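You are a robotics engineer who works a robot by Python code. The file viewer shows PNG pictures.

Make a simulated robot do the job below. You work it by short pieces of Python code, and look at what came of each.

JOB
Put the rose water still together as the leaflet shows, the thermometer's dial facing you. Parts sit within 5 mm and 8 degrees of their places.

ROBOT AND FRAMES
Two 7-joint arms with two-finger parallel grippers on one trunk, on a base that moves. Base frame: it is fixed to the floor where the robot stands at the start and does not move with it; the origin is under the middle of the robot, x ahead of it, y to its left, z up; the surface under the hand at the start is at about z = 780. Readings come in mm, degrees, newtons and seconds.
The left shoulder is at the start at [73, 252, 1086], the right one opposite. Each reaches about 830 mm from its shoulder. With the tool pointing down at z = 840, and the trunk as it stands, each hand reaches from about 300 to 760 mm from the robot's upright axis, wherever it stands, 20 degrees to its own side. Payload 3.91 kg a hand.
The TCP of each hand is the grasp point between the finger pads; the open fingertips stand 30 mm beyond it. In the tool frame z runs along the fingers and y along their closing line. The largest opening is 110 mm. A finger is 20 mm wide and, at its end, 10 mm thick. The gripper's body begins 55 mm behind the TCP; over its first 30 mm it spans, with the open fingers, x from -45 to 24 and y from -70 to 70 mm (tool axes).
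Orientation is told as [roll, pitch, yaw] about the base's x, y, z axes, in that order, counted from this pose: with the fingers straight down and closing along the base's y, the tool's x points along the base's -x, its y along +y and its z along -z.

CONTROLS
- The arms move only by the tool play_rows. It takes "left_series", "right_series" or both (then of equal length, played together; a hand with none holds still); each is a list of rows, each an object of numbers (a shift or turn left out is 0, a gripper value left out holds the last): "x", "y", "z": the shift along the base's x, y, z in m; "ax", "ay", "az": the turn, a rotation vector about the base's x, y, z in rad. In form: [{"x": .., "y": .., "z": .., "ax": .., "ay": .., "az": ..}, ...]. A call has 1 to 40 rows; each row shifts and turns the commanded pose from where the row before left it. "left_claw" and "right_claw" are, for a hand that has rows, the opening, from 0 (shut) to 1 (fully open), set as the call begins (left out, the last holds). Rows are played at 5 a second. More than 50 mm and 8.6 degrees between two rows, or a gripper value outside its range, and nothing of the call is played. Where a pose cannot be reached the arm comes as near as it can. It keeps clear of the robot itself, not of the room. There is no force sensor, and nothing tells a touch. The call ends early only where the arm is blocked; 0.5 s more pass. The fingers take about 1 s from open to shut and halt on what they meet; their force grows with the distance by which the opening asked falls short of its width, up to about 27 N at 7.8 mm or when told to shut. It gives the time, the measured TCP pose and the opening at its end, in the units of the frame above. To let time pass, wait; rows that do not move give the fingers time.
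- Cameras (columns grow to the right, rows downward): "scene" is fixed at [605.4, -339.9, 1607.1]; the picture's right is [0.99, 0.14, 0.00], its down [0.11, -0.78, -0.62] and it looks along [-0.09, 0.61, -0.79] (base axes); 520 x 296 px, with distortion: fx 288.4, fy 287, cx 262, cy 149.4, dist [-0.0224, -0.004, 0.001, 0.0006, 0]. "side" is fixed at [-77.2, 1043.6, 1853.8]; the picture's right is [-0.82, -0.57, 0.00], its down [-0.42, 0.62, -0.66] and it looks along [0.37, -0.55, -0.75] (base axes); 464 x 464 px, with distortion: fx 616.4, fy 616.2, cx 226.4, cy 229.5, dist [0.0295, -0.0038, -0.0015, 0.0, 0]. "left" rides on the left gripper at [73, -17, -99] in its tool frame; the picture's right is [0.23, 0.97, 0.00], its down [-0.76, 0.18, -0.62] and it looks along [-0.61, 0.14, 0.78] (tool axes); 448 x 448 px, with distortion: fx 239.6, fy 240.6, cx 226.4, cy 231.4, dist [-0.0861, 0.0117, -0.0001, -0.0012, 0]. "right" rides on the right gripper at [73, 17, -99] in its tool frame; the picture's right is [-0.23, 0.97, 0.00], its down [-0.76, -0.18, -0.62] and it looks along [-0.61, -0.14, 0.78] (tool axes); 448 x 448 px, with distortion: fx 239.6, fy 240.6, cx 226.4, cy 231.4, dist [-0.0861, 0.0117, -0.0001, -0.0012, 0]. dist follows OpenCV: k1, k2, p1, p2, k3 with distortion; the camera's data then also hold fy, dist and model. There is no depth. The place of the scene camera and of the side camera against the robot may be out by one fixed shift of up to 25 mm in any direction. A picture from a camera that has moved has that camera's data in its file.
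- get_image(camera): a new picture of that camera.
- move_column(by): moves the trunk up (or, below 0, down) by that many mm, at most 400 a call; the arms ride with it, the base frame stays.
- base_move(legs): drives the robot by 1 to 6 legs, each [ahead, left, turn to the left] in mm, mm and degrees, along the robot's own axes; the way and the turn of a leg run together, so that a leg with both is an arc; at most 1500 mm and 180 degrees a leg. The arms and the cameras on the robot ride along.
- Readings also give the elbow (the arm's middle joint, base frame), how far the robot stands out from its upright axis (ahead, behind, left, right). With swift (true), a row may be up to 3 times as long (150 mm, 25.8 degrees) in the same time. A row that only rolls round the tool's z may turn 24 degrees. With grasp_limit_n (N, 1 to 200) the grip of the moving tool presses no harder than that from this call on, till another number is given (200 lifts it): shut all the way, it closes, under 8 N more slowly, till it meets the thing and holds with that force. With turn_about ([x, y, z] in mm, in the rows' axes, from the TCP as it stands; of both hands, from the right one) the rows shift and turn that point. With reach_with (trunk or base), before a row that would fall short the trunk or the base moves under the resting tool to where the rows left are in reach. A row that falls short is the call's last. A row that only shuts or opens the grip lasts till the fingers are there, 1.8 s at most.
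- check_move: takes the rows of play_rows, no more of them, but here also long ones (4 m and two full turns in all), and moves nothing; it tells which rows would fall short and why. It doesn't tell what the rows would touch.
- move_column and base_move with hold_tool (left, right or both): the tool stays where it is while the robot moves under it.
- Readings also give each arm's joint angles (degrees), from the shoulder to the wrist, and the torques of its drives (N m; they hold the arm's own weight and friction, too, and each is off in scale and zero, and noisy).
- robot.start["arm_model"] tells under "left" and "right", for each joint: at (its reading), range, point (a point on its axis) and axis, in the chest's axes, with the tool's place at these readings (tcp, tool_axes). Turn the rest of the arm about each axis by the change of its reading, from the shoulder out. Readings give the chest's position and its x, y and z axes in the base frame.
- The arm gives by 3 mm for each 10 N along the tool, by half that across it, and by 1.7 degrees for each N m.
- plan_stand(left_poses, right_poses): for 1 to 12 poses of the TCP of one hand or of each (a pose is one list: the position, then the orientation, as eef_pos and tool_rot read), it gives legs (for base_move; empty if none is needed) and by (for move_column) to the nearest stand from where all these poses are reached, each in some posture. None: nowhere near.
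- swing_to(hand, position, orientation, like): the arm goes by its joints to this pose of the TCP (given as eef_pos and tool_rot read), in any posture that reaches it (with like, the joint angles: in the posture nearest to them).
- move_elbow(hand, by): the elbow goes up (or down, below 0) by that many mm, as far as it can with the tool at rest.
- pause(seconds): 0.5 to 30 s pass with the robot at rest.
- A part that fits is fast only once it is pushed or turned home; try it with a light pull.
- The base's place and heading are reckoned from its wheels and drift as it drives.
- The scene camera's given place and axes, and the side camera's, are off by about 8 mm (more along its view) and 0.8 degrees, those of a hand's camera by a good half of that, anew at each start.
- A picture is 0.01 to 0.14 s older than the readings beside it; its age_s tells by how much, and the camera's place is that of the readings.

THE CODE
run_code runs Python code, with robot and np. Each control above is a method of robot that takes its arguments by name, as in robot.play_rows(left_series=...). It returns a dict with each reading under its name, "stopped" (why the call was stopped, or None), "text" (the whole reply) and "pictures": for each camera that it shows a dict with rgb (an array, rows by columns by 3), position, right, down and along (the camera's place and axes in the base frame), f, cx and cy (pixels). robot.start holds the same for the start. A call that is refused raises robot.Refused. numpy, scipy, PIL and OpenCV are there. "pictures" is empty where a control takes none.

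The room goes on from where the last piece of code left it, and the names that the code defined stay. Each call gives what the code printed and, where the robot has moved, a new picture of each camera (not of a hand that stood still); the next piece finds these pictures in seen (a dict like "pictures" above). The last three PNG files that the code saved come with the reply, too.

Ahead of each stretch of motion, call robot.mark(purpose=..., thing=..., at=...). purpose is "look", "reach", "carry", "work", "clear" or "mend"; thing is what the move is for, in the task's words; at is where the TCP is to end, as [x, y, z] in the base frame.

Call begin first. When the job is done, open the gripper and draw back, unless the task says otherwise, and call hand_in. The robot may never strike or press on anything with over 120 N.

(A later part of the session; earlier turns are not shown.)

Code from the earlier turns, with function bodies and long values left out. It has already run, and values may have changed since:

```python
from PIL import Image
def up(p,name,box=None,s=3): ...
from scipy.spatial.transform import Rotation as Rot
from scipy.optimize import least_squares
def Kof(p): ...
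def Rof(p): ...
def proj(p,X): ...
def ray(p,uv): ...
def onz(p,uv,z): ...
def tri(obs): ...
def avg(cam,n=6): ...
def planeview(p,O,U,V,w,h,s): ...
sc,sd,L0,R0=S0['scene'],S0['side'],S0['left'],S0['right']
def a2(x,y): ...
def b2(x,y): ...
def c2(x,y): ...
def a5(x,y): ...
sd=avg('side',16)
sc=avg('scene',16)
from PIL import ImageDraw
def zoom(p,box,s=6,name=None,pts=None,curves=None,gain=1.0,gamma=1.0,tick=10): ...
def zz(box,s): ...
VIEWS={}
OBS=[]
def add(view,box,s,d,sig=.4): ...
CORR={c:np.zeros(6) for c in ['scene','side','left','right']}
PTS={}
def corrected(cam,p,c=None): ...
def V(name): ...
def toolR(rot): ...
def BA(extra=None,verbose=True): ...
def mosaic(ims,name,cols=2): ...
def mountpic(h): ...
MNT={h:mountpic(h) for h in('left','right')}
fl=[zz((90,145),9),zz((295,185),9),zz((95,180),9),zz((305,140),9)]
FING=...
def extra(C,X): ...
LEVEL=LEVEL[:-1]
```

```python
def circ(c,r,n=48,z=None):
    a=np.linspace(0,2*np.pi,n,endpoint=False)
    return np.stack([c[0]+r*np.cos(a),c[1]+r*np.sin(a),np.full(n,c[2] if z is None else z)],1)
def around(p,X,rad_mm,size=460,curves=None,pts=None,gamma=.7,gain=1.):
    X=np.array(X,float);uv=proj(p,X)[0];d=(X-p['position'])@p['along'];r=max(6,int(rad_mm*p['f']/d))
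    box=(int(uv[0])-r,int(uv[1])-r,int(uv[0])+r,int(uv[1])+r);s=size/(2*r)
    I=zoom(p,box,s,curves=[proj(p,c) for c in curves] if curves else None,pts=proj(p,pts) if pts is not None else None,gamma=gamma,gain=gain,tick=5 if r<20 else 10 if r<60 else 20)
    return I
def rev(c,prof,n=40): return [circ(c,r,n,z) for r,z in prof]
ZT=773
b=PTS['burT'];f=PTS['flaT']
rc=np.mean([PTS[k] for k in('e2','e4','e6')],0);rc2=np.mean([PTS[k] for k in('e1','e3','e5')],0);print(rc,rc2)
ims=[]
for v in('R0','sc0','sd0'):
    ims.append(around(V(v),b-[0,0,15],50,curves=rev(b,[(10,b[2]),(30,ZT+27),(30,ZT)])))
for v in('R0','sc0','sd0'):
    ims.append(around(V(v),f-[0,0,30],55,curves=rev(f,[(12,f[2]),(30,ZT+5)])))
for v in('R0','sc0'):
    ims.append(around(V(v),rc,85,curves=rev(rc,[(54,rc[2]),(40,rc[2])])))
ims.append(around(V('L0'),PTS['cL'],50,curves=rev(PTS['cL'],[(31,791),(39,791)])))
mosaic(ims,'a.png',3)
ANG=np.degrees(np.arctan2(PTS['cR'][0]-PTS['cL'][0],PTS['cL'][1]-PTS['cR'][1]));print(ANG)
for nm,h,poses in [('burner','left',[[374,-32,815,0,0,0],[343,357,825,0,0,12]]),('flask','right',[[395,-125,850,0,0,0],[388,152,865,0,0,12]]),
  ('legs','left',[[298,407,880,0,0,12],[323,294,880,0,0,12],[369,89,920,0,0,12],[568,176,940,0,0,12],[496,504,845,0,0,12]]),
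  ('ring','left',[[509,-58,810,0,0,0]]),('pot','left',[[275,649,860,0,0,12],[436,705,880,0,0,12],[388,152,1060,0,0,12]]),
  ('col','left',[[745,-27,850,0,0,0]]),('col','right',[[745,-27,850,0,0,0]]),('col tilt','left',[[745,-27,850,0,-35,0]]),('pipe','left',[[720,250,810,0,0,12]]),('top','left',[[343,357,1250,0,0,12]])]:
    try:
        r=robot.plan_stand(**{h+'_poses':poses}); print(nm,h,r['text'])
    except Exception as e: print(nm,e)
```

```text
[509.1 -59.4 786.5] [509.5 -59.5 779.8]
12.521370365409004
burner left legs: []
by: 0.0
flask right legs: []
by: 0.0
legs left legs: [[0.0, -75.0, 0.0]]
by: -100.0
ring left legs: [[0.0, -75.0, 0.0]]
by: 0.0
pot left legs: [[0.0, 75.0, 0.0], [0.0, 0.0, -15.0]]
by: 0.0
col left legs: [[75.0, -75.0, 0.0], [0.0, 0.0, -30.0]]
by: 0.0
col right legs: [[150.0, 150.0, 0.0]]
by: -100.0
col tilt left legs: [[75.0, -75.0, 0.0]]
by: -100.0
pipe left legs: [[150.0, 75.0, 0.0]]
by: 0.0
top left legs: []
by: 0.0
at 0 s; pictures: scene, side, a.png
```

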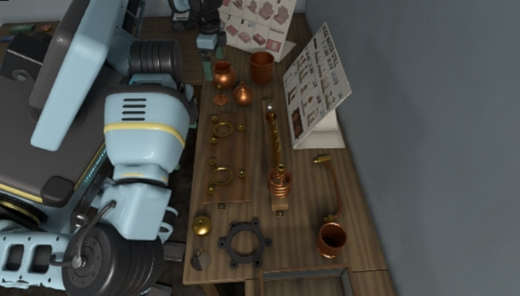

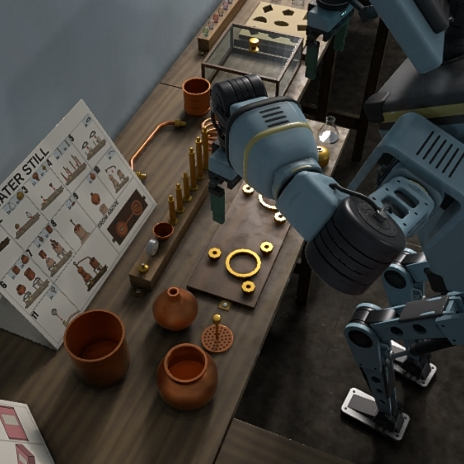

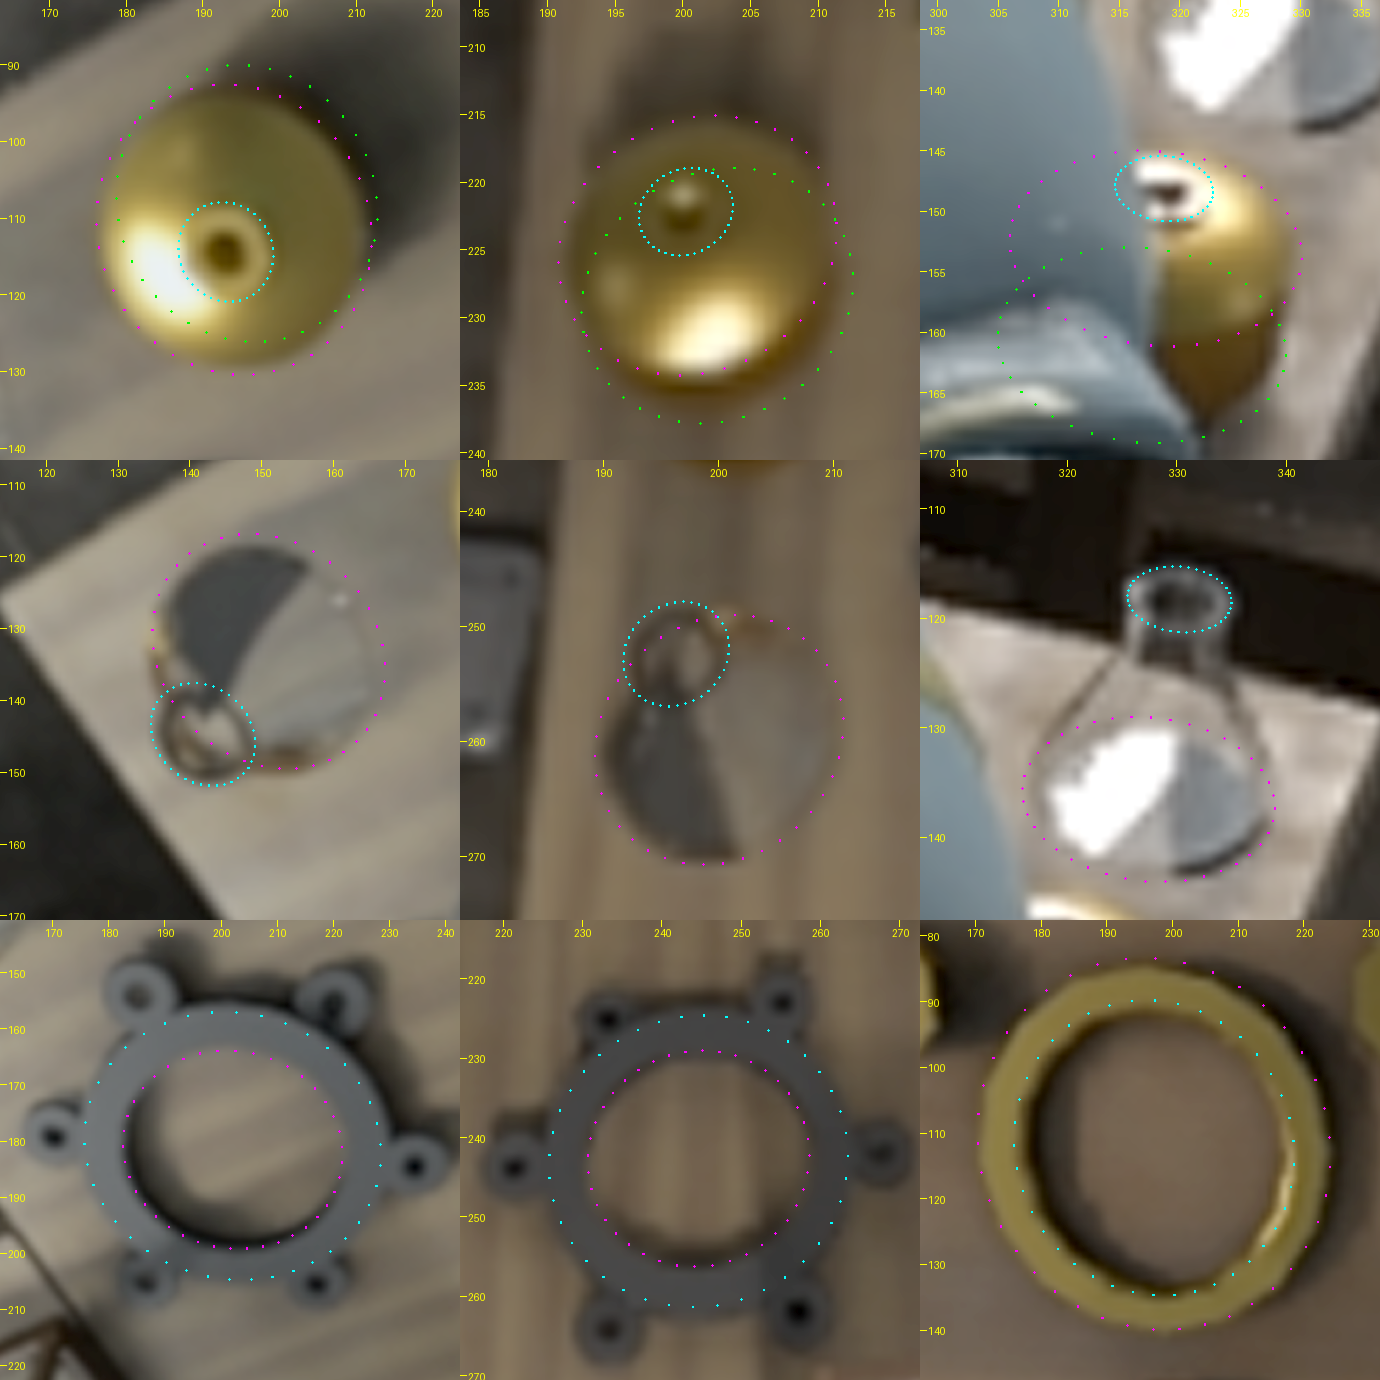

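```python
AM=robot.start['arm_model']
def fk(h,q):
    m=AM[h];R=np.eye(3);t=np.zeros(3);pts=[];axs=[]
    for i in range(7):
        a=np.array(m['axis'][i]);a=a/np.linalg.norm(a);p=np.array(m['point'][i])
        pts.append(R@p+t);axs.append(R@a)
        Ri=Rot.from_rotvec(a*np.radians(q[i]-m['at'][i])).as_matrix()
        t=t+R@(p-Ri@p);R=R@Ri
    return R@np.array(m['tcp'])+t,R@np.array(m['tool_axes']).T,np.array(pts),np.array(axs)
ST=dict(robot.start)
def chest(st=None):
    st=st or ST
    return np.array(st['chest position']),np.array(st['chest axes']).T
def ik(h,pos,R,q0=None,ch=None,margin=3,tries=1):
    c,C=ch or chest(); lo,hi=np.array(AM[h]['range']).T
    p=C.T@(np.array(pos)-c);Rt=C.T@R
    q0=np.array(ST[h+'_joint angles'] if q0 is None else q0,float);best=None
    for k in range(tries):
        qs=np.clip(q0 if k==0 else np.random.uniform(lo,hi),lo+margin+.1,hi-margin-.1)
        def f(q):
            a,B,_,_=fk(h,q); return np.r_[a-p,Rot.from_matrix(B@Rt.T).as_rotvec()*200,(q-qs)*.003]
        s=least_squares(f,qs,bounds=(lo+margin,hi-margin),max_nfev=60)
        e=np.linalg.norm(s.fun[:6])
        if best is None or e<best[0]-.05: best=(e,s.x)
    return best
def yawR(yaw,pitch=0,roll=0): return toolR([roll,pitch,yaw])
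def row(dp,dR=None):
    rv=np.zeros(3) if dR is None else Rot.from_matrix(dR).as_rotvec()
    return dict(x=dp[0]/1e3,y=dp[1]/1e3,z=dp[2]/1e3,ax=rv[0],ay=rv[1],az=rv[2])
def chk(h,pos,rot):
    p0=np.array(ST[h+'_eef_pos']);R0_=toolR(ST[h+'_tool_rot'])
    r=robot.check_move(**{h+'_series':[row(np.array(pos)-p0,toolR(rot)@R0_.T)]})
    return r['text']
for h,pos,rot in [('left',[374,-32,815],[0,0,0]),('left',[298,407,880],[0,0,12]),('left',[369,89,920],[0,0,12]),('left',[568,176,940],[0,0,12]),('left',[496,504,845],[0,0,12]),('left',[509,-58,810],[0,0,0]),('left',[436,705,880],[0,0,12]),('left',[275,649,860],[0,0,12]),('left',[388,152,1060],[0,0,12]),('left',[584,110,950],[0,0,12]),('left',[745,-27,850],[0,-35,0]),
   ('right',[395,-125,850],[0,0,0]),('right',[388,152,865],[0,0,12]),('right',[509,-58,810],[0,0,0]),('right',[745,-27,850],[0,-35,0]),('right',[584,110,950],[0,0,12])]:
    e,q=ik(h,pos,toolR(rot))
    print(h,pos,rot,round(e,1),q.round(0),'|',chk(h,pos,rot))
for h in('left','right'): print(fk(h,ST[h+'_joint angles'])[2])
print(onz(V('sd0'),[[345,408],[400,440],[408,420],[420,385],[437,370]],10))
```

```text
left [374, -32, 815] [0, 0, 0] 112.5 [-63. 144.  78. 129.  77. -61.  94.] | left hand would fall short: row 1 (row 1: the arm would meet the other arm; short by 191.0 mm and 0.0 degrees; another posture of the arm reaches the last pose; with reach_with the robot looks for a place from which the rows are in reach)
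left [298, 407, 880] [0, 0, 12] 0.0 [ 44. 114. -30. 141.  94. -62.  53.] | every row is in reach
left [369, 89, 920] [0, 0, 12] 18.7 [-55. 144.  90. 130.  94. -86. 106.] | left hand would fall short: row 1 (row 1: the arm would meet the other arm; short by 54.0 mm and 2.0 degrees; the last pose is in reach with the trunk moved by 50.0 mm; with reach_with the robot looks for a place from which the rows are in reach)
left [568, 176, 940] [0, 0, 12] 11.2 [-54. 144.  90.  91.  94. -91.  67.] | every row is in reach
left [496, 504, 845] [0, 0, 12] 0.0 [  72.   65.  -33.   90.   72. -101.   26.] | every row is in reach
left [509, -58, 810] [0, 0, 0] 150.7 [-63. 144.  80. 113.  79. -54.  80.] | left hand would fall short: row 1 (row 1: joint 2 at its end (1 is at the shoulder); short by 202.0 mm and 0.0 degrees; another posture of the arm reaches the last pose; with reach_with the robot looks for a place from which the rows are in reach)
left [436, 705, 880] [0, 0, 12] 0.0 [  73.   74.  -26.   62.   71. -100.   -9.] | every row is in reach
left [275, 649, 860] [0, 0, 12] 0.0 [ 59. 117. -61. 103. 110. -57.  -2.] | every row is in reach
left [388, 152, 1060] [0, 0, 12] 0.0 [ -6. 144.  61. 121. 129. -76.  81.] | every row is in reach
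left [584, 110, 950] [0, 0, 12] 56.6 [-53. 144.  90.  96.  94. -82.  72.] | left hand would fall short: row 1 (row 1: joint 2 at its end (1 is at the shoulder); short by 66.0 mm and 2.0 degrees; another posture of the arm reaches the last pose; with reach_with the robot looks for a place from which the rows are in reach)
left [745, -27, 850] [0, -35, 0] 180.9 [-63. 144.  81.  96.  49. -40.  74.] | left hand would fall short: row 1 (row 1: joint 2 at its end (1 is at the shoulder); short by 244.0 mm and 14.0 degrees; another posture of the arm reaches the last pose; with reach_with the robot looks for a place from which the rows are in reach)
right [395, -125, 850] [0, 0, 0] 0.0 [ 107.   37.  -83.  125. -100.   95.  -93.] | every row is in reach
right [388, 152, 865] [0, 0, 12] 0.0 [118. -12. -93.  85. -92.  87. -95.] | every row is in reach
right [509, -58, 810] [0, 0, 0] 0.0 [ 112.   21.  -93.   93.  -98.   84. -107.] | every row is in reach
right [745, -27, 850] [0, -35, 0] 0.0 [ 117.    0. -101.   47. -114.   57. -122.] | every row is in reach
right [584, 110, 950] [0, 0, 12] 0.0 [ 126.  -18.  -88.   35.  -87.   94. -138.] | right hand would fall short: row 1 (row 1: the arm would meet the robot's body; short by 25.0 mm and 1.0 degrees; no clear posture reaches the last pose from here; it does with the base 100.0 mm ahead and 0.0 to the left; it does with the tool turned by [13.0, -8.0, 0.0] degrees about the base axes; with reach_with the robot looks for a place from which the rows are in reach)
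[[ 20.  182.    0. ]
 [ 20.  252.    0. ]
 [-13.9 340.8  30.7]
 [-73.8 547.2 125.5]
 [  0.5 514.6 188.7]
 [150.9 400.6 278.2]
 [179.2 400.7 231.1]]
[[  20.  -182.     0. ]
 [  20.  -252.     0. ]
 [  84.5 -262.6   75.5]
 [ 228.3 -259.7  261.3]
 [ 215.7 -168.   305.7]
 [ 150.6   25.6  349.7]
 [ 178.7   25.5  302.5]]
[[  84.7  145.9   10. ]
 [ -98.6  144.    10. ]
 [ -93.2   71.5   10. ]
 [ -77.7  -59.8   10. ]
 [-102.4 -141.1   10. ]]
at 0 s; pictures: scene, side
```

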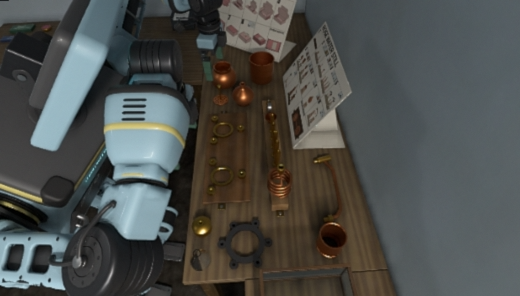

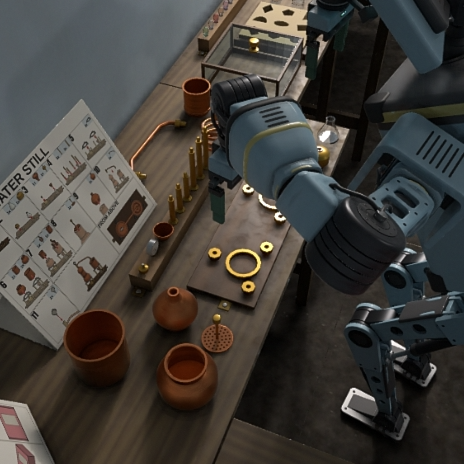

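```python
th=np.radians(ANG);EU=np.array([np.cos(th),np.sin(th),0]);EV=np.array([-np.sin(th),np.cos(th),0]);EZ=np.array([0,0,1.])
def uv_(X): return np.array([np.dot(X,EU),np.dot(X,EV),X[2]])
def W(u,v,z): return u*EU+v*EV+z*EZ
for k in ['cL','cR','sLl','sLr','sLb','sRl','sRr','sRb','burT','flaT','colT','coilT','l1','l2','l3','funT','wickT','headT','sieveK','potT','buckT']: print(k,uv_(PTS[k]),end='; ')
print()
def seqchk(h,poses,park):
    o='left' if h=='right' else 'right'
    def rows(hh,ps):
        p0=np.array(ST[hh+'_eef_pos']);R0_=toolR(ST[hh+'_tool_rot']);out=[]
        for p in ps:
            R=toolR(p[3:]);out.append(row(np.array(p[:3])-p0,R@R0_.T));p0=np.array(p[:3],float);R0_=R
        return out
    poses=[list(ST[h+'_eef_pos'])+list(ST[h+'_tool_rot'])]+poses
    return robot.check_move(**{h+'_series':rows(h,poses),o+'_series':rows(o,[park]*len(poses))})['text']
for bu,bv in[(40,130),(20,150)]:
    rel=lambda u,v,z,r=(0,0,0):[u-bu,v-bv,z,*r]
    pl=[300,480,1050,0,0,0];pr=[330,-380,1050,0,0,0]
    print(bu,bv)
    print('R1',seqchk('right',[rel(358,-208,850),rel(412,64,870),rel(358,-112,815),rel(412,274,830),rel(412,274,950),rel(484,-168,810),rel(594,123,990),rel(379,121,920),rel(379,7,920),rel(594,-19,1000),rel(412,64,1150)],pl))
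    print('R2',seqchk('right',[rel(721,-188,850,(0,-15,0)),rel(412,274,1080,(0,-15,0))],pl))
    print('L1',seqchk('left',[rel(593,287,850),rel(412,64,900),rel(593,384,850),rel(412,274,850),rel(594,161,930),rel(379,217,880),rel(379,332,880),rel(409,574,860),rel(578,594,880),rel(412,64,1050),rel(412,274,1150)],pr))
```

```text
cL [412.1 274.6 791.2]; cR [412.1  64.2 791.2]; sLl [378.9 332.3 796.7]; sLr [379.2 217.3 796.8]; sLb [478.4 274.9 796.7]; sRl [379.6 121.3 796.8]; sRr [379.9   6.5 796.8]; sRb [479.3  64.3 796.8]; burT [ 358.3 -112.5  816.1]; flaT [ 358.2 -207.7  838.1]; colT [ 721.7 -188.   855.2]; coilT [593.9 -19.2 943.2]; l1 [594.3 237.6 893.6]; l2 [594.5 199.9 893.6]; l3 [593.7 162.  893.6]; funT [592.9 287.1 836.8]; wickT [593.6 384.4 832.9]; headT [492.1 446.3 869.5]; sieveK [396.4 459.9 852.6]; potT [408.6 573.6 864.1]; buckT [578.1 594.  883.3]; 
40 130
R1 every row is in reach
R2 every row is in reach
L1 left hand would fall short: row 3, 4, 6, 7, 11, 12 (row 3: joint 1, 2 at its end (1 is at the shoulder); short by 294.0 mm and 0.0 degrees; another posture of the arm reaches the last pose; with reach_with the robot looks for a place from which the rows are in reach)
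20 150
R1 every row is in reach
R2 every row is in reach
L1 left hand would fall short: row 2, 3, 4, 6, 7, 11, 12 (row 2: joint 2 at its end (1 is at the shoulder); short by 36.0 mm and 0.0 degrees; another posture of the arm reaches the last pose; with reach_with the robot looks for a place from which the rows are in reach)
at 0 s; pictures: scene, side
```

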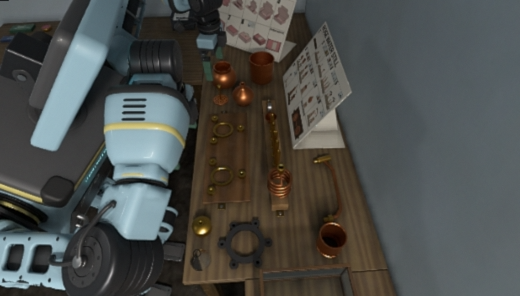

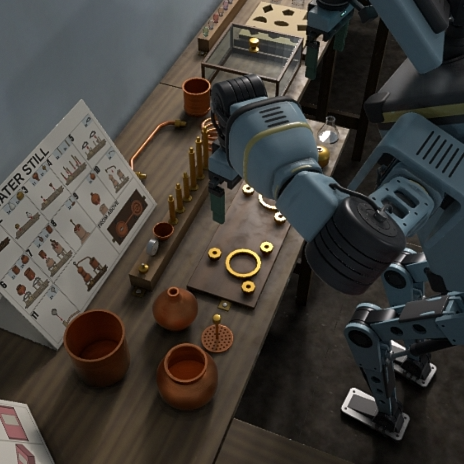

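```python
robot.mark(purpose='reach',thing='flask (step square in front of the still)',at=W(405,155,1130).round().tolist())
r=robot.base_move(legs=[[25.5,133.9,12.5]])
print(r['text']);ST=dict(r)
for h in('left','right'):
    p=r['pictures'].get(h)
    if p is not None:
        T=Rof(p).T@Rof(MNT[h]);t=p['position']-T@MNT[h]['position'];print(h,t,Rot.from_matrix(T@np.diag([-1.,1,-1])).as_euler('xyz',degrees=True).round(2).tolist())
```

```text
time_s: 1.9
left_eef_pos: [245.2, 598.6, 1068.8]
left_tool_rot: [0.0, -0.1, 12.6]
left_grip_width: 109.9
left_joint angles: [47.8, 117.3, 2.3, 126.7, 123.0, -89.9, 33.2]
left_joint torques: [4.04, 13.68, 6.0, -5.41, -0.06, 0.05, 0.05]
left_elbow: [-49.5, 683.7, 1241.3]
right_eef_pos: [362.9, 240.1, 1129.9]
right_tool_rot: [-0.1, -0.1, 12.5]
right_grip_width: 110.2
right_joint angles: [139.5, 6.1, -67.8, 98.1, -66.8, 110.0, -80.2]
right_joint torques: [15.59, 2.26, 6.88, -1.83, -0.08, -0.1, -0.03]
right_elbow: [449.0, -31.6, 1203.3]
trunk travel left (down, up): [-350.0, 164.0]
robot x, y, heading: [14.6, 135.7, 12.5]
stands out: [453.0, 306.0, 627.0, 323.0]
chest position: [66.1, 148.9, 1096.3]
chest axes: [[0.8391, 0.1867, -0.5109], [-0.2168, 0.9762, 0.0006], [0.4988, 0.1102, 0.8597]]
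at 2 s; pictures: scene, right, left, side
```

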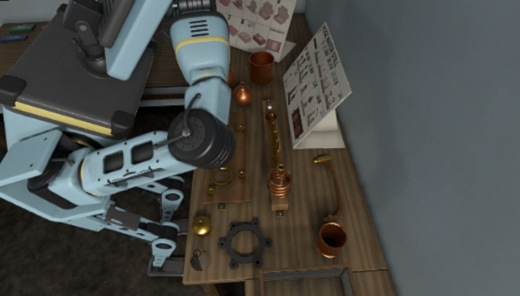

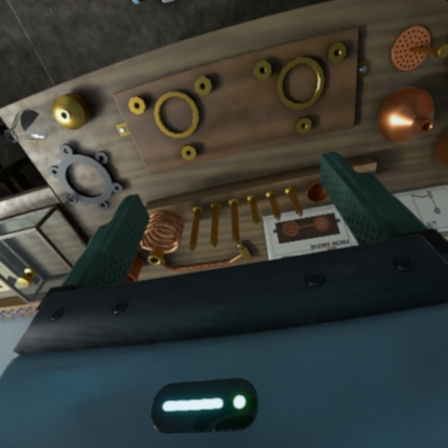

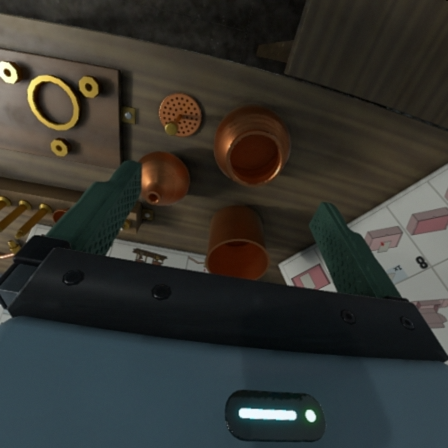

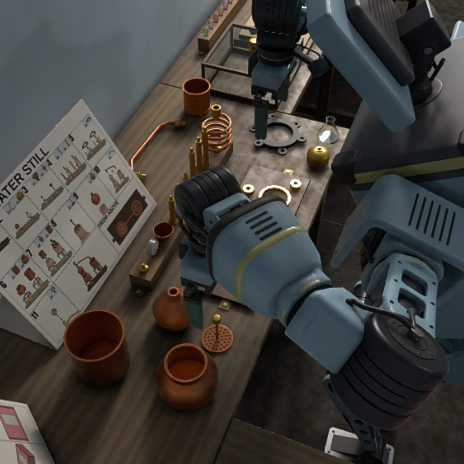

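```python
EPOCH=1;GE={0:np.zeros(3),1:np.zeros(3)};VEP={k:0 for k in VIEWS};VC={}
GC=np.array([400,250,0.])
def Gmat(g):
    R=Rot.from_euler('z',g[2],degrees=True).as_matrix(); return R,GC-R@GC+np.array([g[0],g[1],0])
def applyG(p,g):
    R,t=Gmat(g);q=dict(p);q['position']=R@p['position']+t
    for k in('right','down','along'): q[k]=R@p[k]
    return q
def V(name,C=None,G=None,vc=None):
    cam,p=VIEWS[name];C=C or CORR;G=G or GE
    if cam in('left','right'):
        p=applyG(p,G[VEP[name]])
        d=(vc or VC).get(name)
        if d is not None: p=shiftpic(p,cam,d)
    return corrected(cam,p,C[cam])
def tooloff(p,h):
    T=Rof(p).T@Rof(MNT[h]);return p['position']-T@MNT[h]['position'],T
def shiftpic(p,h,d):
    t,T=tooloff(p,h);R=Rot.from_rotvec(np.radians(d[3:])).as_matrix();q=dict(p)
    q['position']=t+d[:3]+R@(p['position']-t)
    for k in('right','down','along'): q[k]=R@p[k]
    return q
def tool(name):
    cam,p=VIEWS[name];p=applyG(p,GE[VEP[name]])
    if name in VC: p=shiftpic(p,cam,VC[name])
    return tooloff(p,cam)
def eul(T): return Rot.from_matrix(T@np.diag([-1.,1,-1])).as_euler('xyz',degrees=True)
def snap(cam,name,n=5):
    VIEWS[name]=(cam,avg(cam,n));VEP[name]=EPOCH;return V(name)
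TIL={}
def tiles(items,name='a.png',rad=22,size=230,cols=6,gamma=.65):
    ims=[];TIL.clear();TIL['l']=[];TIL['size']=size;TIL['cols']=cols
    for v,ns in items:
        p=V(v);H,Wd=p['rgb'].shape[:2]
        for n in ns:
            X=PTS[n];d=(X-p['position'])@p['along'];uv=proj(p,X)[0]
            if d<10 or not(2<uv[0]<Wd-2 and 2<uv[1]<H-2): continue
            r=max(8,int(rad*p['f']/d));box=(int(uv[0])-r,int(uv[1])-r,int(uv[0])+r,int(uv[1])+r);s=size/(2*r)
            I=zoom(p,box,s,gamma=gamma,tick=0).crop((0,0,size,size));ImageDraw.Draw(I).text((3,3),v+' '+n,fill=(0,255,255));ims.append(I);TIL['l'].append((v,n,box,s))
    mosaic(ims,name,cols)
def addt(picks,sig=.35):
    size,cols=TIL['size'],TIL['cols']
    for q in picks:
        x,y=q[:2];k=int(y//size)*cols+int(x//size);v,n,box,s=TIL['l'][k]
        uv=zz(box,s)(x%size,y%size);OBS[:]=[o for o in OBS if not(o[0]==v and o[1]==n)]
        OBS.append((v,n,uv,q[2] if len(q)>2 else sig))
snap('right','R1');snap('left','L1');snap('side','sd1',8);snap('scene','sc1',8)
for n in('R1','L1'): t,T=tool(n);print(t,eul(T).round(2).tolist())
SOCK=['sLl','sLb','sLr','sRl','sRb','sRr']
tiles([('R1',SOCK+['scL','scR','burT','e2','e4','e6','coilT','headT','sieveK','bFR','bBL','bFL']),('L1',['sLl','sLb','sLr','scL','rkL','headT','sieveK','sieveC','bFL']),('sd1',['sRr','sRb','sRl','burT','e2','e4','e6','coilT','scR'])])
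```

```text
[ 361.5  239.5 1130.4] [0.08, -0.17, 12.58]
[ 244.7  597.3 1066.9] [0.01, -0.21, 12.64]
at 2 s; pictures: a.png
```

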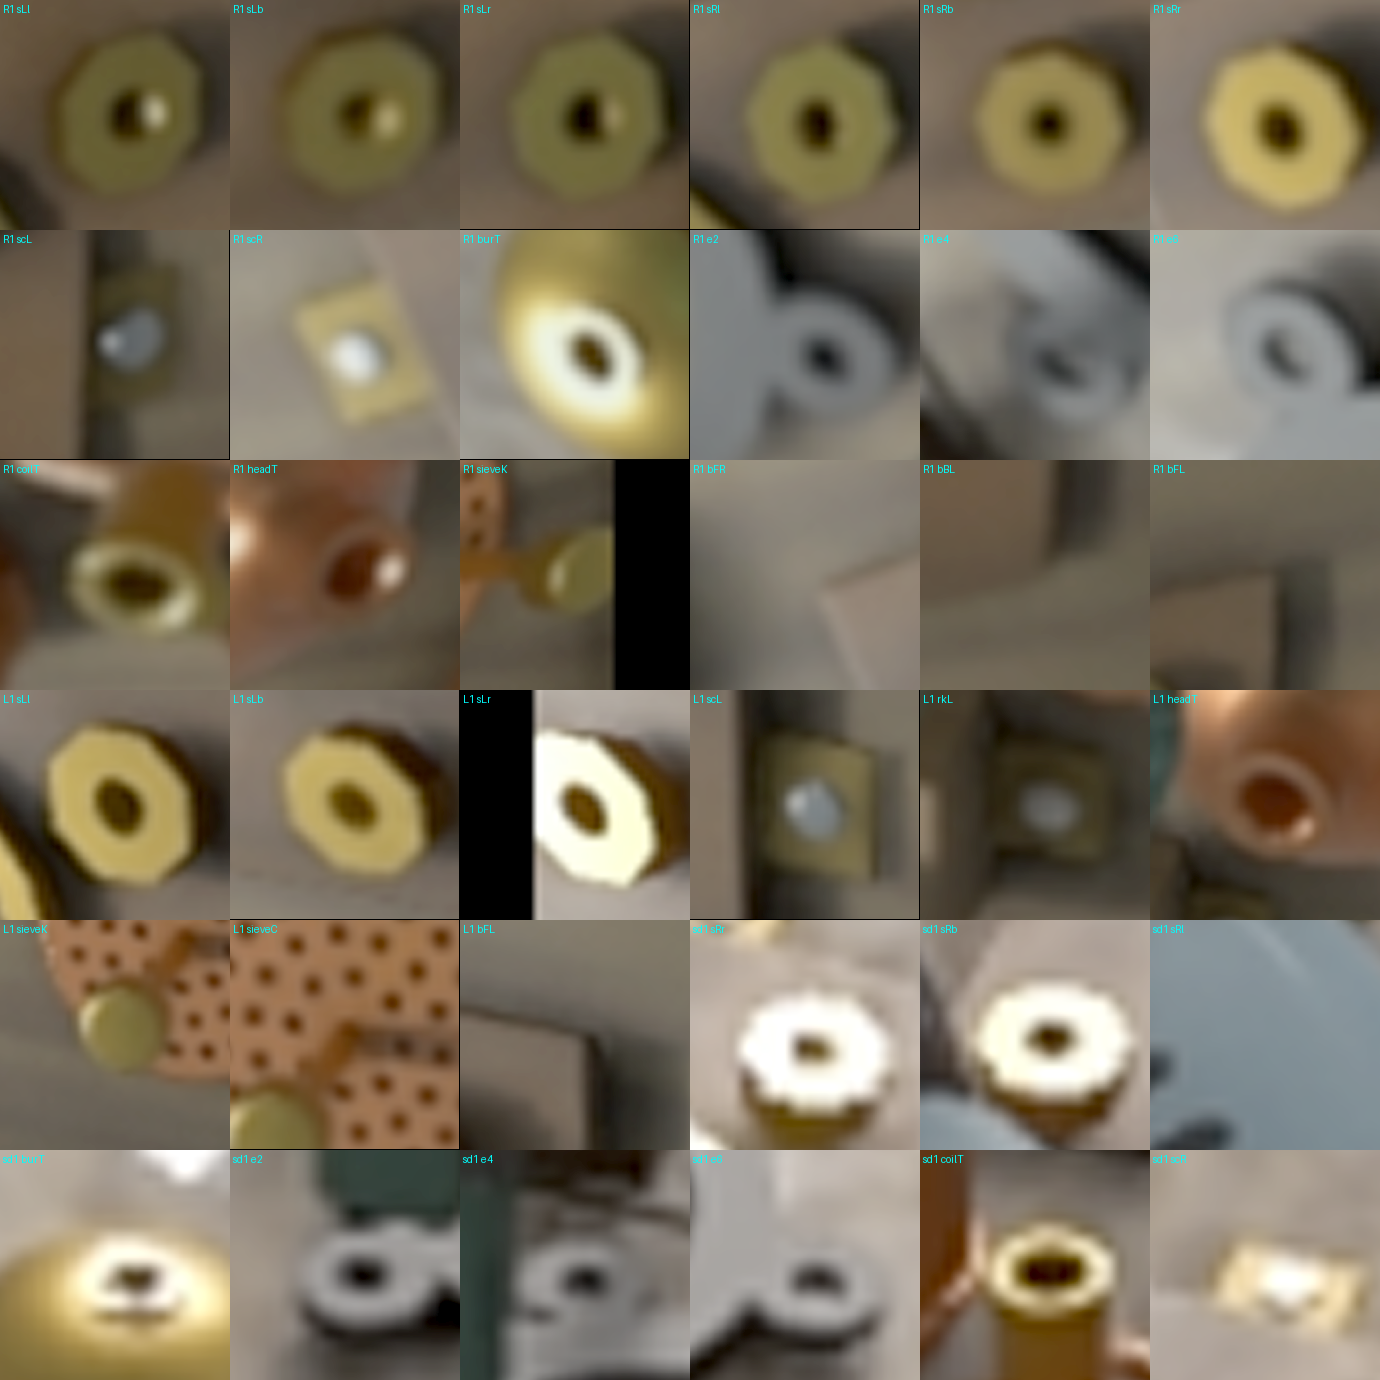

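```python
addt([(134,114),(366,116),(591,116),(818,124),(1049,122),(1281,128),(133,338,.5),(361,356,.5),(591,357),(827,358),(1066,372,.6),(1292,353,.5),(134,586),(362,568,.5),(821,590,.7),(1057,558,.7),(1275,571,.7),
 (119,805),(351,805),(584,808),(816,809),(1049,808),(1274,801),(123,1029),(592,1038,.7),(813,1049),(1051,1039),(135,1278),(364,1275),(586,1280),(818,1281,.5),(1050,1271),(1290,1283,.6)])
def setpose(name,t,T):
    cam,p=VIEWS[name];q=dict(p);m=MNT[cam];q['position']=t+T@m['position']
    q['right'],q['down'],q['along']=Rof(m)@T.T;VIEWS[name]=(cam,q)
def rmean(Ts,w=None): return Rot.from_matrix(np.array(Ts)).mean(w).as_matrix()
for n,st in(('L0',robot.start),('R0',robot.start),('L1',ST),('R1',ST)):
    h=VIEWS[n][0];t,T=tooloff(VIEWS[n][1],h)
    setpose(n,(t+np.array(st[h+'_eef_pos']))/2,rmean([T,toolR(st[h+'_tool_rot'])]))
from scipy.sparse import lil_matrix
from collections import Counter
VSIG=np.array([.6,.6,.6,.08,.08,.08])
def BA(verbose=True,show=None):
    cams=list(CORR);cnt=Counter(o[1] for o in OBS);names=[n for n in cnt if cnt[n]>=2]
    for n in names:
        if n not in PTS: PTS[n]=tri([(V(o[0]),o[2]) for o in OBS if o[1]==n])[0]
    idx={n:i for i,n in enumerate(names)};byv={}
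    for o in OBS:
        if o[1] in idx: byv.setdefault(o[0],[]).append(o)
    hv=[v for v in byv if VIEWS[v][0] in('left','right')];eps=[e for e in GE if e>0]
    x0=np.concatenate([CORR[c] for c in cams]+[GE[e] for e in eps]+[VC.get(v,np.zeros(6)) for v in hv]+[PTS[n] for n in names])
    oG=24;oV=oG+3*len(eps);oP=oV+6*len(hv)
    sig={'scene':[17]*3+[.6]*3,'side':[17]*3+[.6]*3,'left':[3]*3+[.35]*3,'right':[3]*3+[.35]*3}
    def un(x):
        C={c:x[6*i:6*i+6] for i,c in enumerate(cams)};G={0:np.zeros(3)};G.update({e:x[oG+3*i:oG+3*i+3] for i,e in enumerate(eps)})
        return C,G,{v:x[oV+6*i:oV+6*i+6] for i,v in enumerate(hv)},x[oP:].reshape(-1,3)
    blocks=[]
    for v,os_ in byv.items():
        cam=VIEWS[v][0];ii=[idx[o[1]] for o in os_];uv=np.array([o[2] for o in os_]);sg=np.array([o[3] for o in os_])[:,None]
        cols=list(range(6*cams.index(cam),6*cams.index(cam)+6))+[oP+3*i+k for i in set(ii) for k in range(3)]
        if v in hv:
            cols+=list(range(oV+6*hv.index(v),oV+6*hv.index(v)+6))
            if VEP[v]>0: cols+=list(range(oG+3*eps.index(VEP[v]),oG+3*eps.index(VEP[v])+3))
        def f(x,v=v,ii=ii,uv=uv,sg=sg):
            C,G,vc,X=un(x);return ((proj(V(v,C,G,vc),X[ii])-uv)/sg).ravel()
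        blocks.append((f,cols))
    blocks.append((lambda x:np.concatenate([(proj(corrected(h,MNT[h],un(x)[0][h]),P_)[0]-np.array(uv))/.6 for h,P_,uv in FING]),list(range(12,24))))
    w=np.zeros(oP);w[:24]=1/np.concatenate([sig[c] for c in cams]);w[oG:oV]=np.tile([1/15,1/15,1/1.5],len(eps));w[oV:oP]=np.tile(1/VSIG,len(hv))
    A=[np.r_[np.eye(oP)[i]*w[i],np.zeros(3*len(names))] for i in range(oP)]
    for g in LEVEL:
        ii=[oP+3*idx[n]+2 for n in g if n in idx]
        for i in ii:
            a=np.zeros(len(x0));a[ii]=-1/len(ii);a[i]+=1;A.append(a/.15)
    A=np.array(A);x=x0.copy()
    for it in range(5):
        rs=[];Js=[]
        for f,cols in blocks:
            r0=f(x);J=np.zeros((len(r0),len(x)))
            for c in cols:
                y=x.copy();y[c]+=1e-3;J[:,c]=(f(y)-r0)/1e-3
            ww=1/(1+(r0/2)**2)**.25 if it else np.ones(len(r0));rs.append(r0*ww);Js.append(J*ww[:,None])
        J=np.vstack(Js+[A]);r_=np.concatenate(rs+[A@x]);H=J.T@J;dx=-np.linalg.solve(H,J.T@r_);x+=dx
        if np.abs(dx).max()<.01: break
    C,G,vc,X=un(x);CORR.update(C);GE.update(G);VC.update(vc)
    for n in names: PTS[n]=X[idx[n]]
    sdv=np.sqrt(np.diag(np.linalg.inv(H)))
    if verbose:
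        for i,c in enumerate(cams): print(c,np.array2string(CORR[c],precision=2),np.array2string(sdv[6*i:6*i+6],precision=2))
        print({e:GE[e].round(2).tolist() for e in eps})
        D=[(o[0],o[1],proj(V(o[0]),PTS[o[1]])[0]-o[2]) for o in OBS if o[1] in idx];print('rms',np.sqrt(np.mean([d[2]**2 for d in D])).round(3),[(v,n,e.round(1).tolist()) for v,n,e in D if np.abs(e).max()>.9])
        print({v:np.round(VC[v],2).tolist() for v in hv[-4:]})
        for n in (show or []): print(n,uv_(PTS[n]),sdv[oP+3*idx[n]:oP+3*idx[n]+3],end='; ')
        print()
BA(show=SOCK+['cL','cR','burT','flaT','bFL','scL'])
```

```text
scene [-5.14 14.82 -0.6   0.25 -0.24 -0.64] [4.5  3.18 3.13 0.18 0.26 0.21]
side [ 9.66 17.79  3.84 -0.39 -0.11  0.22] [4.18 3.95 4.19 0.16 0.19 0.15]
left [-3.41  0.07  1.76  0.18 -0.14  0.05] [0.43 0.54 0.46 0.19 0.14 0.11]
right [-0.73  3.53  3.42 -0.38  0.01 -0.01] [0.45 0.5  0.47 0.18 0.15 0.11]
{1: [0.38, -2.15, -0.28]}
rms 0.175 [('R1', 'bBL', [-0.3, 1.0]), ('L1', 'bFL', [-1.2, -0.3])]
{'L0': [0.06, 0.05, -0.27, -0.01, 0.01, -0.0], 'R0': [-0.04, -0.03, 0.16, -0.0, -0.01, -0.0], 'R1': [-0.05, 0.04, -0.03, 0.01, 0.0, -0.02], 'L1': [0.05, -0.05, 0.18, -0.01, 0.0, 0.03]}
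sLl [378.6 330.9 798.2] [1.  0.9 1.5]; sLb [477.7 273.7 798.2] [1.2 0.9 1.5]; sLr [378.9 216.4 798.2] [1.  0.7 1.5]; sRl [379.2 120.3 798.2] [1.  0.7 1.5]; sRb [478.5  63.6 798.2] [1.3 0.8 1.5]; sRr [379.5   5.9 798.2] [1.1 0.9 1.5]; cL [411.5 273.4 792.4] [1.2 1.  1.8]; cR [411.6  63.5 792.4] [1.3 1.  1.8]; burT [ 358.  -112.7  816.8] [1.2 1.2 1.7]; flaT [ 357.8 -207.6  839. ] [1.4 1.5 1.9]; bFL [352.  367.8 786.1] [1.1 1.  1.7]; scL [411.6 380.3 780.7] [1.1 1.  1.7];
at 2 s; pictures: none, as the robot has not moved
```

```python
from scipy.spatial.transform import Slerp
ANG=np.degrees(np.arctan2(*(lambda d:(d[0],-d[1]))(PTS['sRr']+PTS['sRl']+PTS['sRb']-PTS['sLr']-PTS['sLl']-PTS['sLb'])));print(ANG)
th=np.radians(ANG);EU=np.array([np.cos(th),np.sin(th),0]);EV=np.array([-np.sin(th),np.cos(th),0])
def TR(yaw=0,pitch=0,roll=0): return toolR([roll,pitch,ANG+yaw])   # yaw counted from the board
def w2o(t,T): R,s=Gmat(GE[EPOCH]);return R.T@(np.array(t)-s),R.T@T
def o2w(t,T): R,s=Gmat(GE[EPOCH]);return R@np.array(t)+s,R@T
CMD={'left':tooloff(VIEWS['L1'][1],'left'),'right':tooloff(VIEWS['R1'][1],'right')}
LOG=[];MEAS=dict(CMD)
def cur(h): return o2w(*CMD[h])
def plan(h,wps,start=None,acc=14,vrot=7.5):
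    """wps: (pos, R or None, speed mm/row, corner radius) in the room frame"""
    p0,R0_=start or CMD[h];Ps=[np.array(p0)];Rs=[R0_];Vs=[];rad=[0]
    for w in wps:
        w=list(w)+[None,45,35][len(w)-1:]
        t,T=w2o(w[0],w[1] if w[1] is not None else np.eye(3));Ps.append(t);Rs.append(T if w[1] is not None else Rs[-1]);Vs.append(w[2]);rad.append(w[3])
    n=len(Ps);Ln=[max(np.linalg.norm(Ps[i+1]-Ps[i]),np.degrees(Rot.from_matrix(Rs[i+1]@Rs[i].T).magnitude())*2,1e-3) for i in range(n-1)]
    S=np.r_[0,np.cumsum(Ln)];Ps=np.array(Ps);ss=np.linspace(0,S[-1],max(200,int(S[-1]*2)))
    lin=lambda s:np.stack([np.interp(s,S,Ps[:,k]) for k in range(3)],-1);X=lin(ss)
    for i in range(1,n-1):
        r=min(rad[i],Ln[i-1]*(.5 if i>1 else 1),Ln[i]*(.5 if i<n-2 else 1))
        if r<=0: continue
        m=(ss>S[i]-r)&(ss<S[i]+r);t=((ss[m]-S[i]+r)/(2*r))[:,None];X[m]=(1-t)**2*lin(S[i]-r)+2*t*(1-t)*Ps[i]+t*t*lin(S[i]+r)
    sl=Slerp(S,Rot.from_matrix(np.array(Rs)));RR=sl(np.clip(ss,0,S[-1]))
    dx=np.linalg.norm(np.diff(X,axis=0),axis=1);da=np.degrees((RR[1:]*RR[:-1].inv()).magnitude());ds=np.maximum(np.maximum(dx,da*45/vrot),1e-6)
    vm=np.array(Vs,float)[np.clip(np.searchsorted(S,ss[1:])-1,0,n-2)];v=np.r_[0,vm];v[-1]=0
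    for i in range(1,len(v)): v[i]=min(v[i],np.sqrt(v[i-1]**2+2*acc*ds[i-1]))
    for i in range(len(v)-2,-1,-1): v[i]=min(v[i],np.sqrt(v[i+1]**2+2*acc*ds[i]))
    t=np.r_[0,np.cumsum(2*ds/(v[1:]+v[:-1]))];N=max(1,int(np.ceil(t[-1]-1e-6)));sk=np.interp(np.linspace(0,t[-1],N+1),t,ss)
    Xk=np.stack([np.interp(sk,ss,X[:,k]) for k in range(3)],-1);Rk=sl(np.clip(sk,0,S[-1])).as_matrix()
    return [row(Xk[i+1]-Xk[i],Rk[i+1]@Rk[i].T) for i in range(N)],(Ps[-1],Rs[-1])
def fkpose(h,st):
    c,C=chest(st);a,B,_,_=fk(h,st[h+'_joint angles']);u,s,vt=np.linalg.svd(C@B);return c+C@a,u@vt
def report(h,r):
    t=np.array(r[h+'_eef_pos']);T=toolR(r[h+'_tool_rot']);p=r['pictures'].get(h) or robot.get_image(camera=h)['pictures'][h];t2,T2=tooloff(p,h);t3,T3=fkpose(h,r)
    c,C=CMD[h];d=lambda a:(uv_(a-c)).round(1).tolist();e=lambda A:np.degrees(uv_(Rot.from_matrix(A@C.T).as_rotvec())).round(2).tolist()
    MEAS[h]=((t+t2)/2,rmean([T,T2]));LOG.append((h,c,C,t,T,t2,T2,t3,T3,r[h+'_joint angles'],r[h+'_joint torques']))
    print(h,'cmd',uv_(cur(h)[0]),'| eef',d(t),e(T),'cam',d(t2),e(T2),'fk',d(t3),e(T3),'| grip',r[h+'_grip_width'],'q',np.round(r[h+'_joint angles']).tolist(),'tq',r[h+'_joint torques'],'chest',r['chest position'])
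def go(left=None,right=None,lc=None,rc=None,check=True,dry=False,**kw):
    global ST
    ser={};end={}
    for h,w in(('left',left),('right',right)):
        if w is not None:
            if len(w)==0: ser[h],end[h]=[row(np.zeros(3))],CMD[h]
            else: ser[h],end[h]=plan(h,w)
    N=max(len(s) for s in ser.values())
    for h in ser: ser[h]=ser[h]+[row(np.zeros(3))]*(N-len(ser[h]))
    if (check or dry) and N<=40:
        t=robot.check_move(**{h+'_series':s for h,s in ser.items()})['text']
        if dry or 'every row is in reach' not in t: print('CHECK',N,t); return None
    for k in range(0,N,40):
        a={h+'_series':s[k:k+40] for h,s in ser.items()}
        if k==0:
            if lc is not None: a['left_claw']=lc/110
            if rc is not None: a['right_claw']=rc/110
        r=robot.play_rows(**a,**kw);ST=dict(r)
        if r['stopped']: print('STOPPED',r['stopped'],r['text']);break
    for h in ser:
        CMD[h]=end[h];report(h,r)
    print('rows',N,'t',r['time_s']);return r
def grip(h,w,**kw): return go(**{h:[],h[0]+'c':w},check=False,**kw)
def hsnap(h,name,n=5):
    snap(h,name,n);setpose(name,*MEAS[h]);return V(name)
F=PTS['flaT'];tgt=np.r_[F[:2],900]
robot.mark(purpose='reach',thing='flask',at=np.r_[F[:2],854].round().tolist())
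r=go(right=[(tgt+[0,0,60],TR(),45,60),(tgt,TR(),30)],rc=50)
p=hsnap('right','R2')
mosaic([around(p,F-[0,0,20],55,690,curves=rev(F,[(11.5,F[2]),(29,778)])),around(p,PTS['burT'],50,690,curves=rev(PTS['burT'],[(9,PTS['burT'][2]),(28,800)]))],'a.png')
```

```text
12.697776528584122
right cmd [ 357.2 -208.7  900. ] | eef [-1.0, 0.6, 0.9] [-0.1, -0.0, -0.08] cam [-0.5, -0.0, 2.2] [-0.09, -0.1, 0.06] fk [-0.1, -0.7, 1.0] [-0.14, -0.05, -0.06] | grip 50.4 q [116.0, 86.0, -83.0, 144.0, -89.0, 91.0, -122.0] tq [7.17, 0.63, 5.69, -0.33, -0.09, -0.04, 0.02] chest [67.5, 149.5, 1095.0]
rows 14 t 5.1
at 5 s; pictures: scene, right, side, a.png
```

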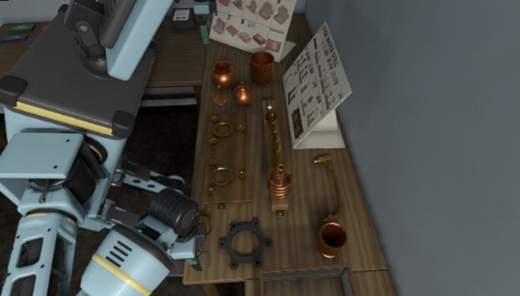

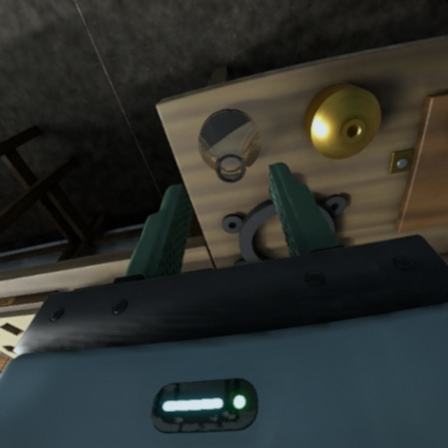

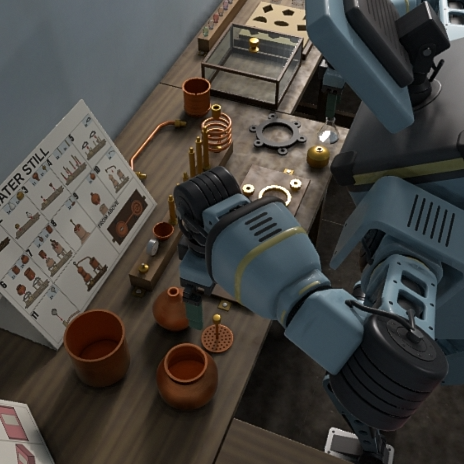

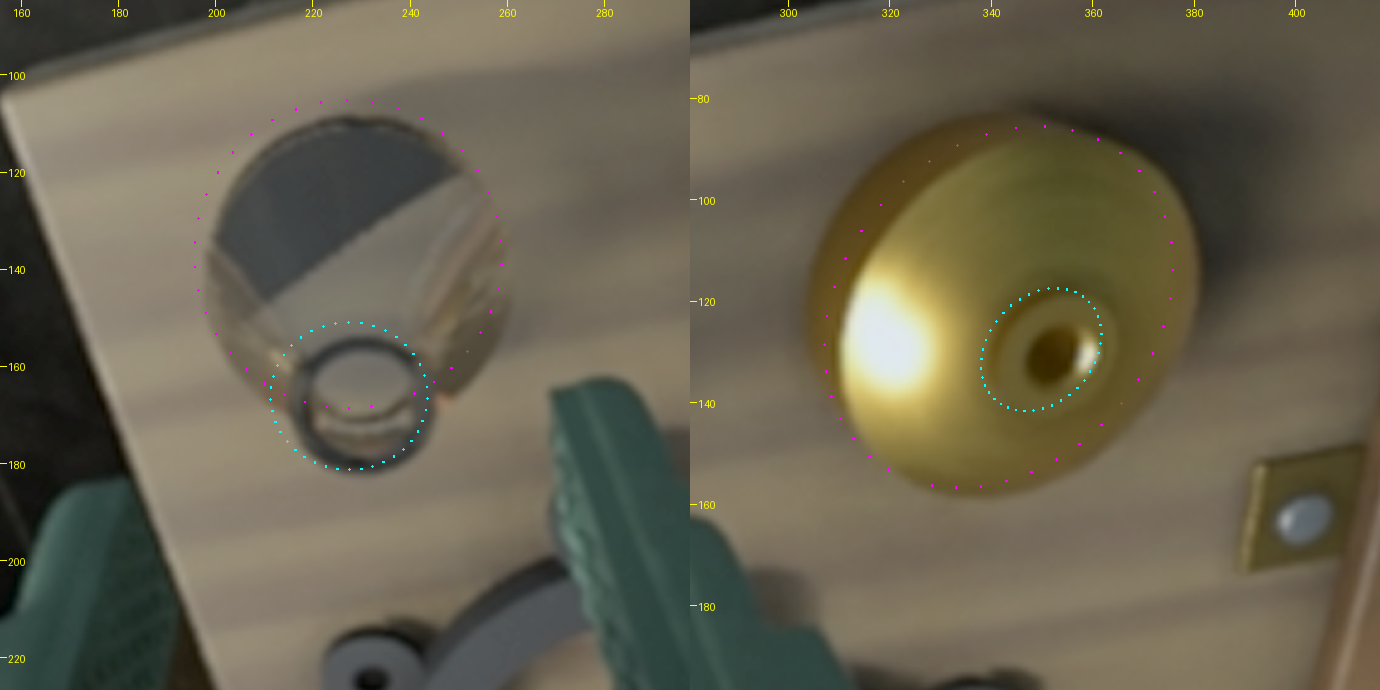

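```python
PTS['tblFR']=onz(V('R2'),[156,104],774)
tiles([('R2',['flaT','burT','scR','e1','e5','e6','tblFR','bFR']),('R0',['tblFR']),('R1',['tblFR','flaT']),('sc0',['tblFR']),('sd0',['tblFR'])],size=276,cols=5,rad=20)
t,T=tool('R2');p=V('R2')
fp=[t+T@np.array([x,y,30]) for x in(10,-10) for y in(-25.1,25.1)]
zoom(p,(160,150,320,240),8,'b.png',pts=proj(p,fp),gamma=.6)
```

```text
at 5 s; pictures: a.png, b.png
```

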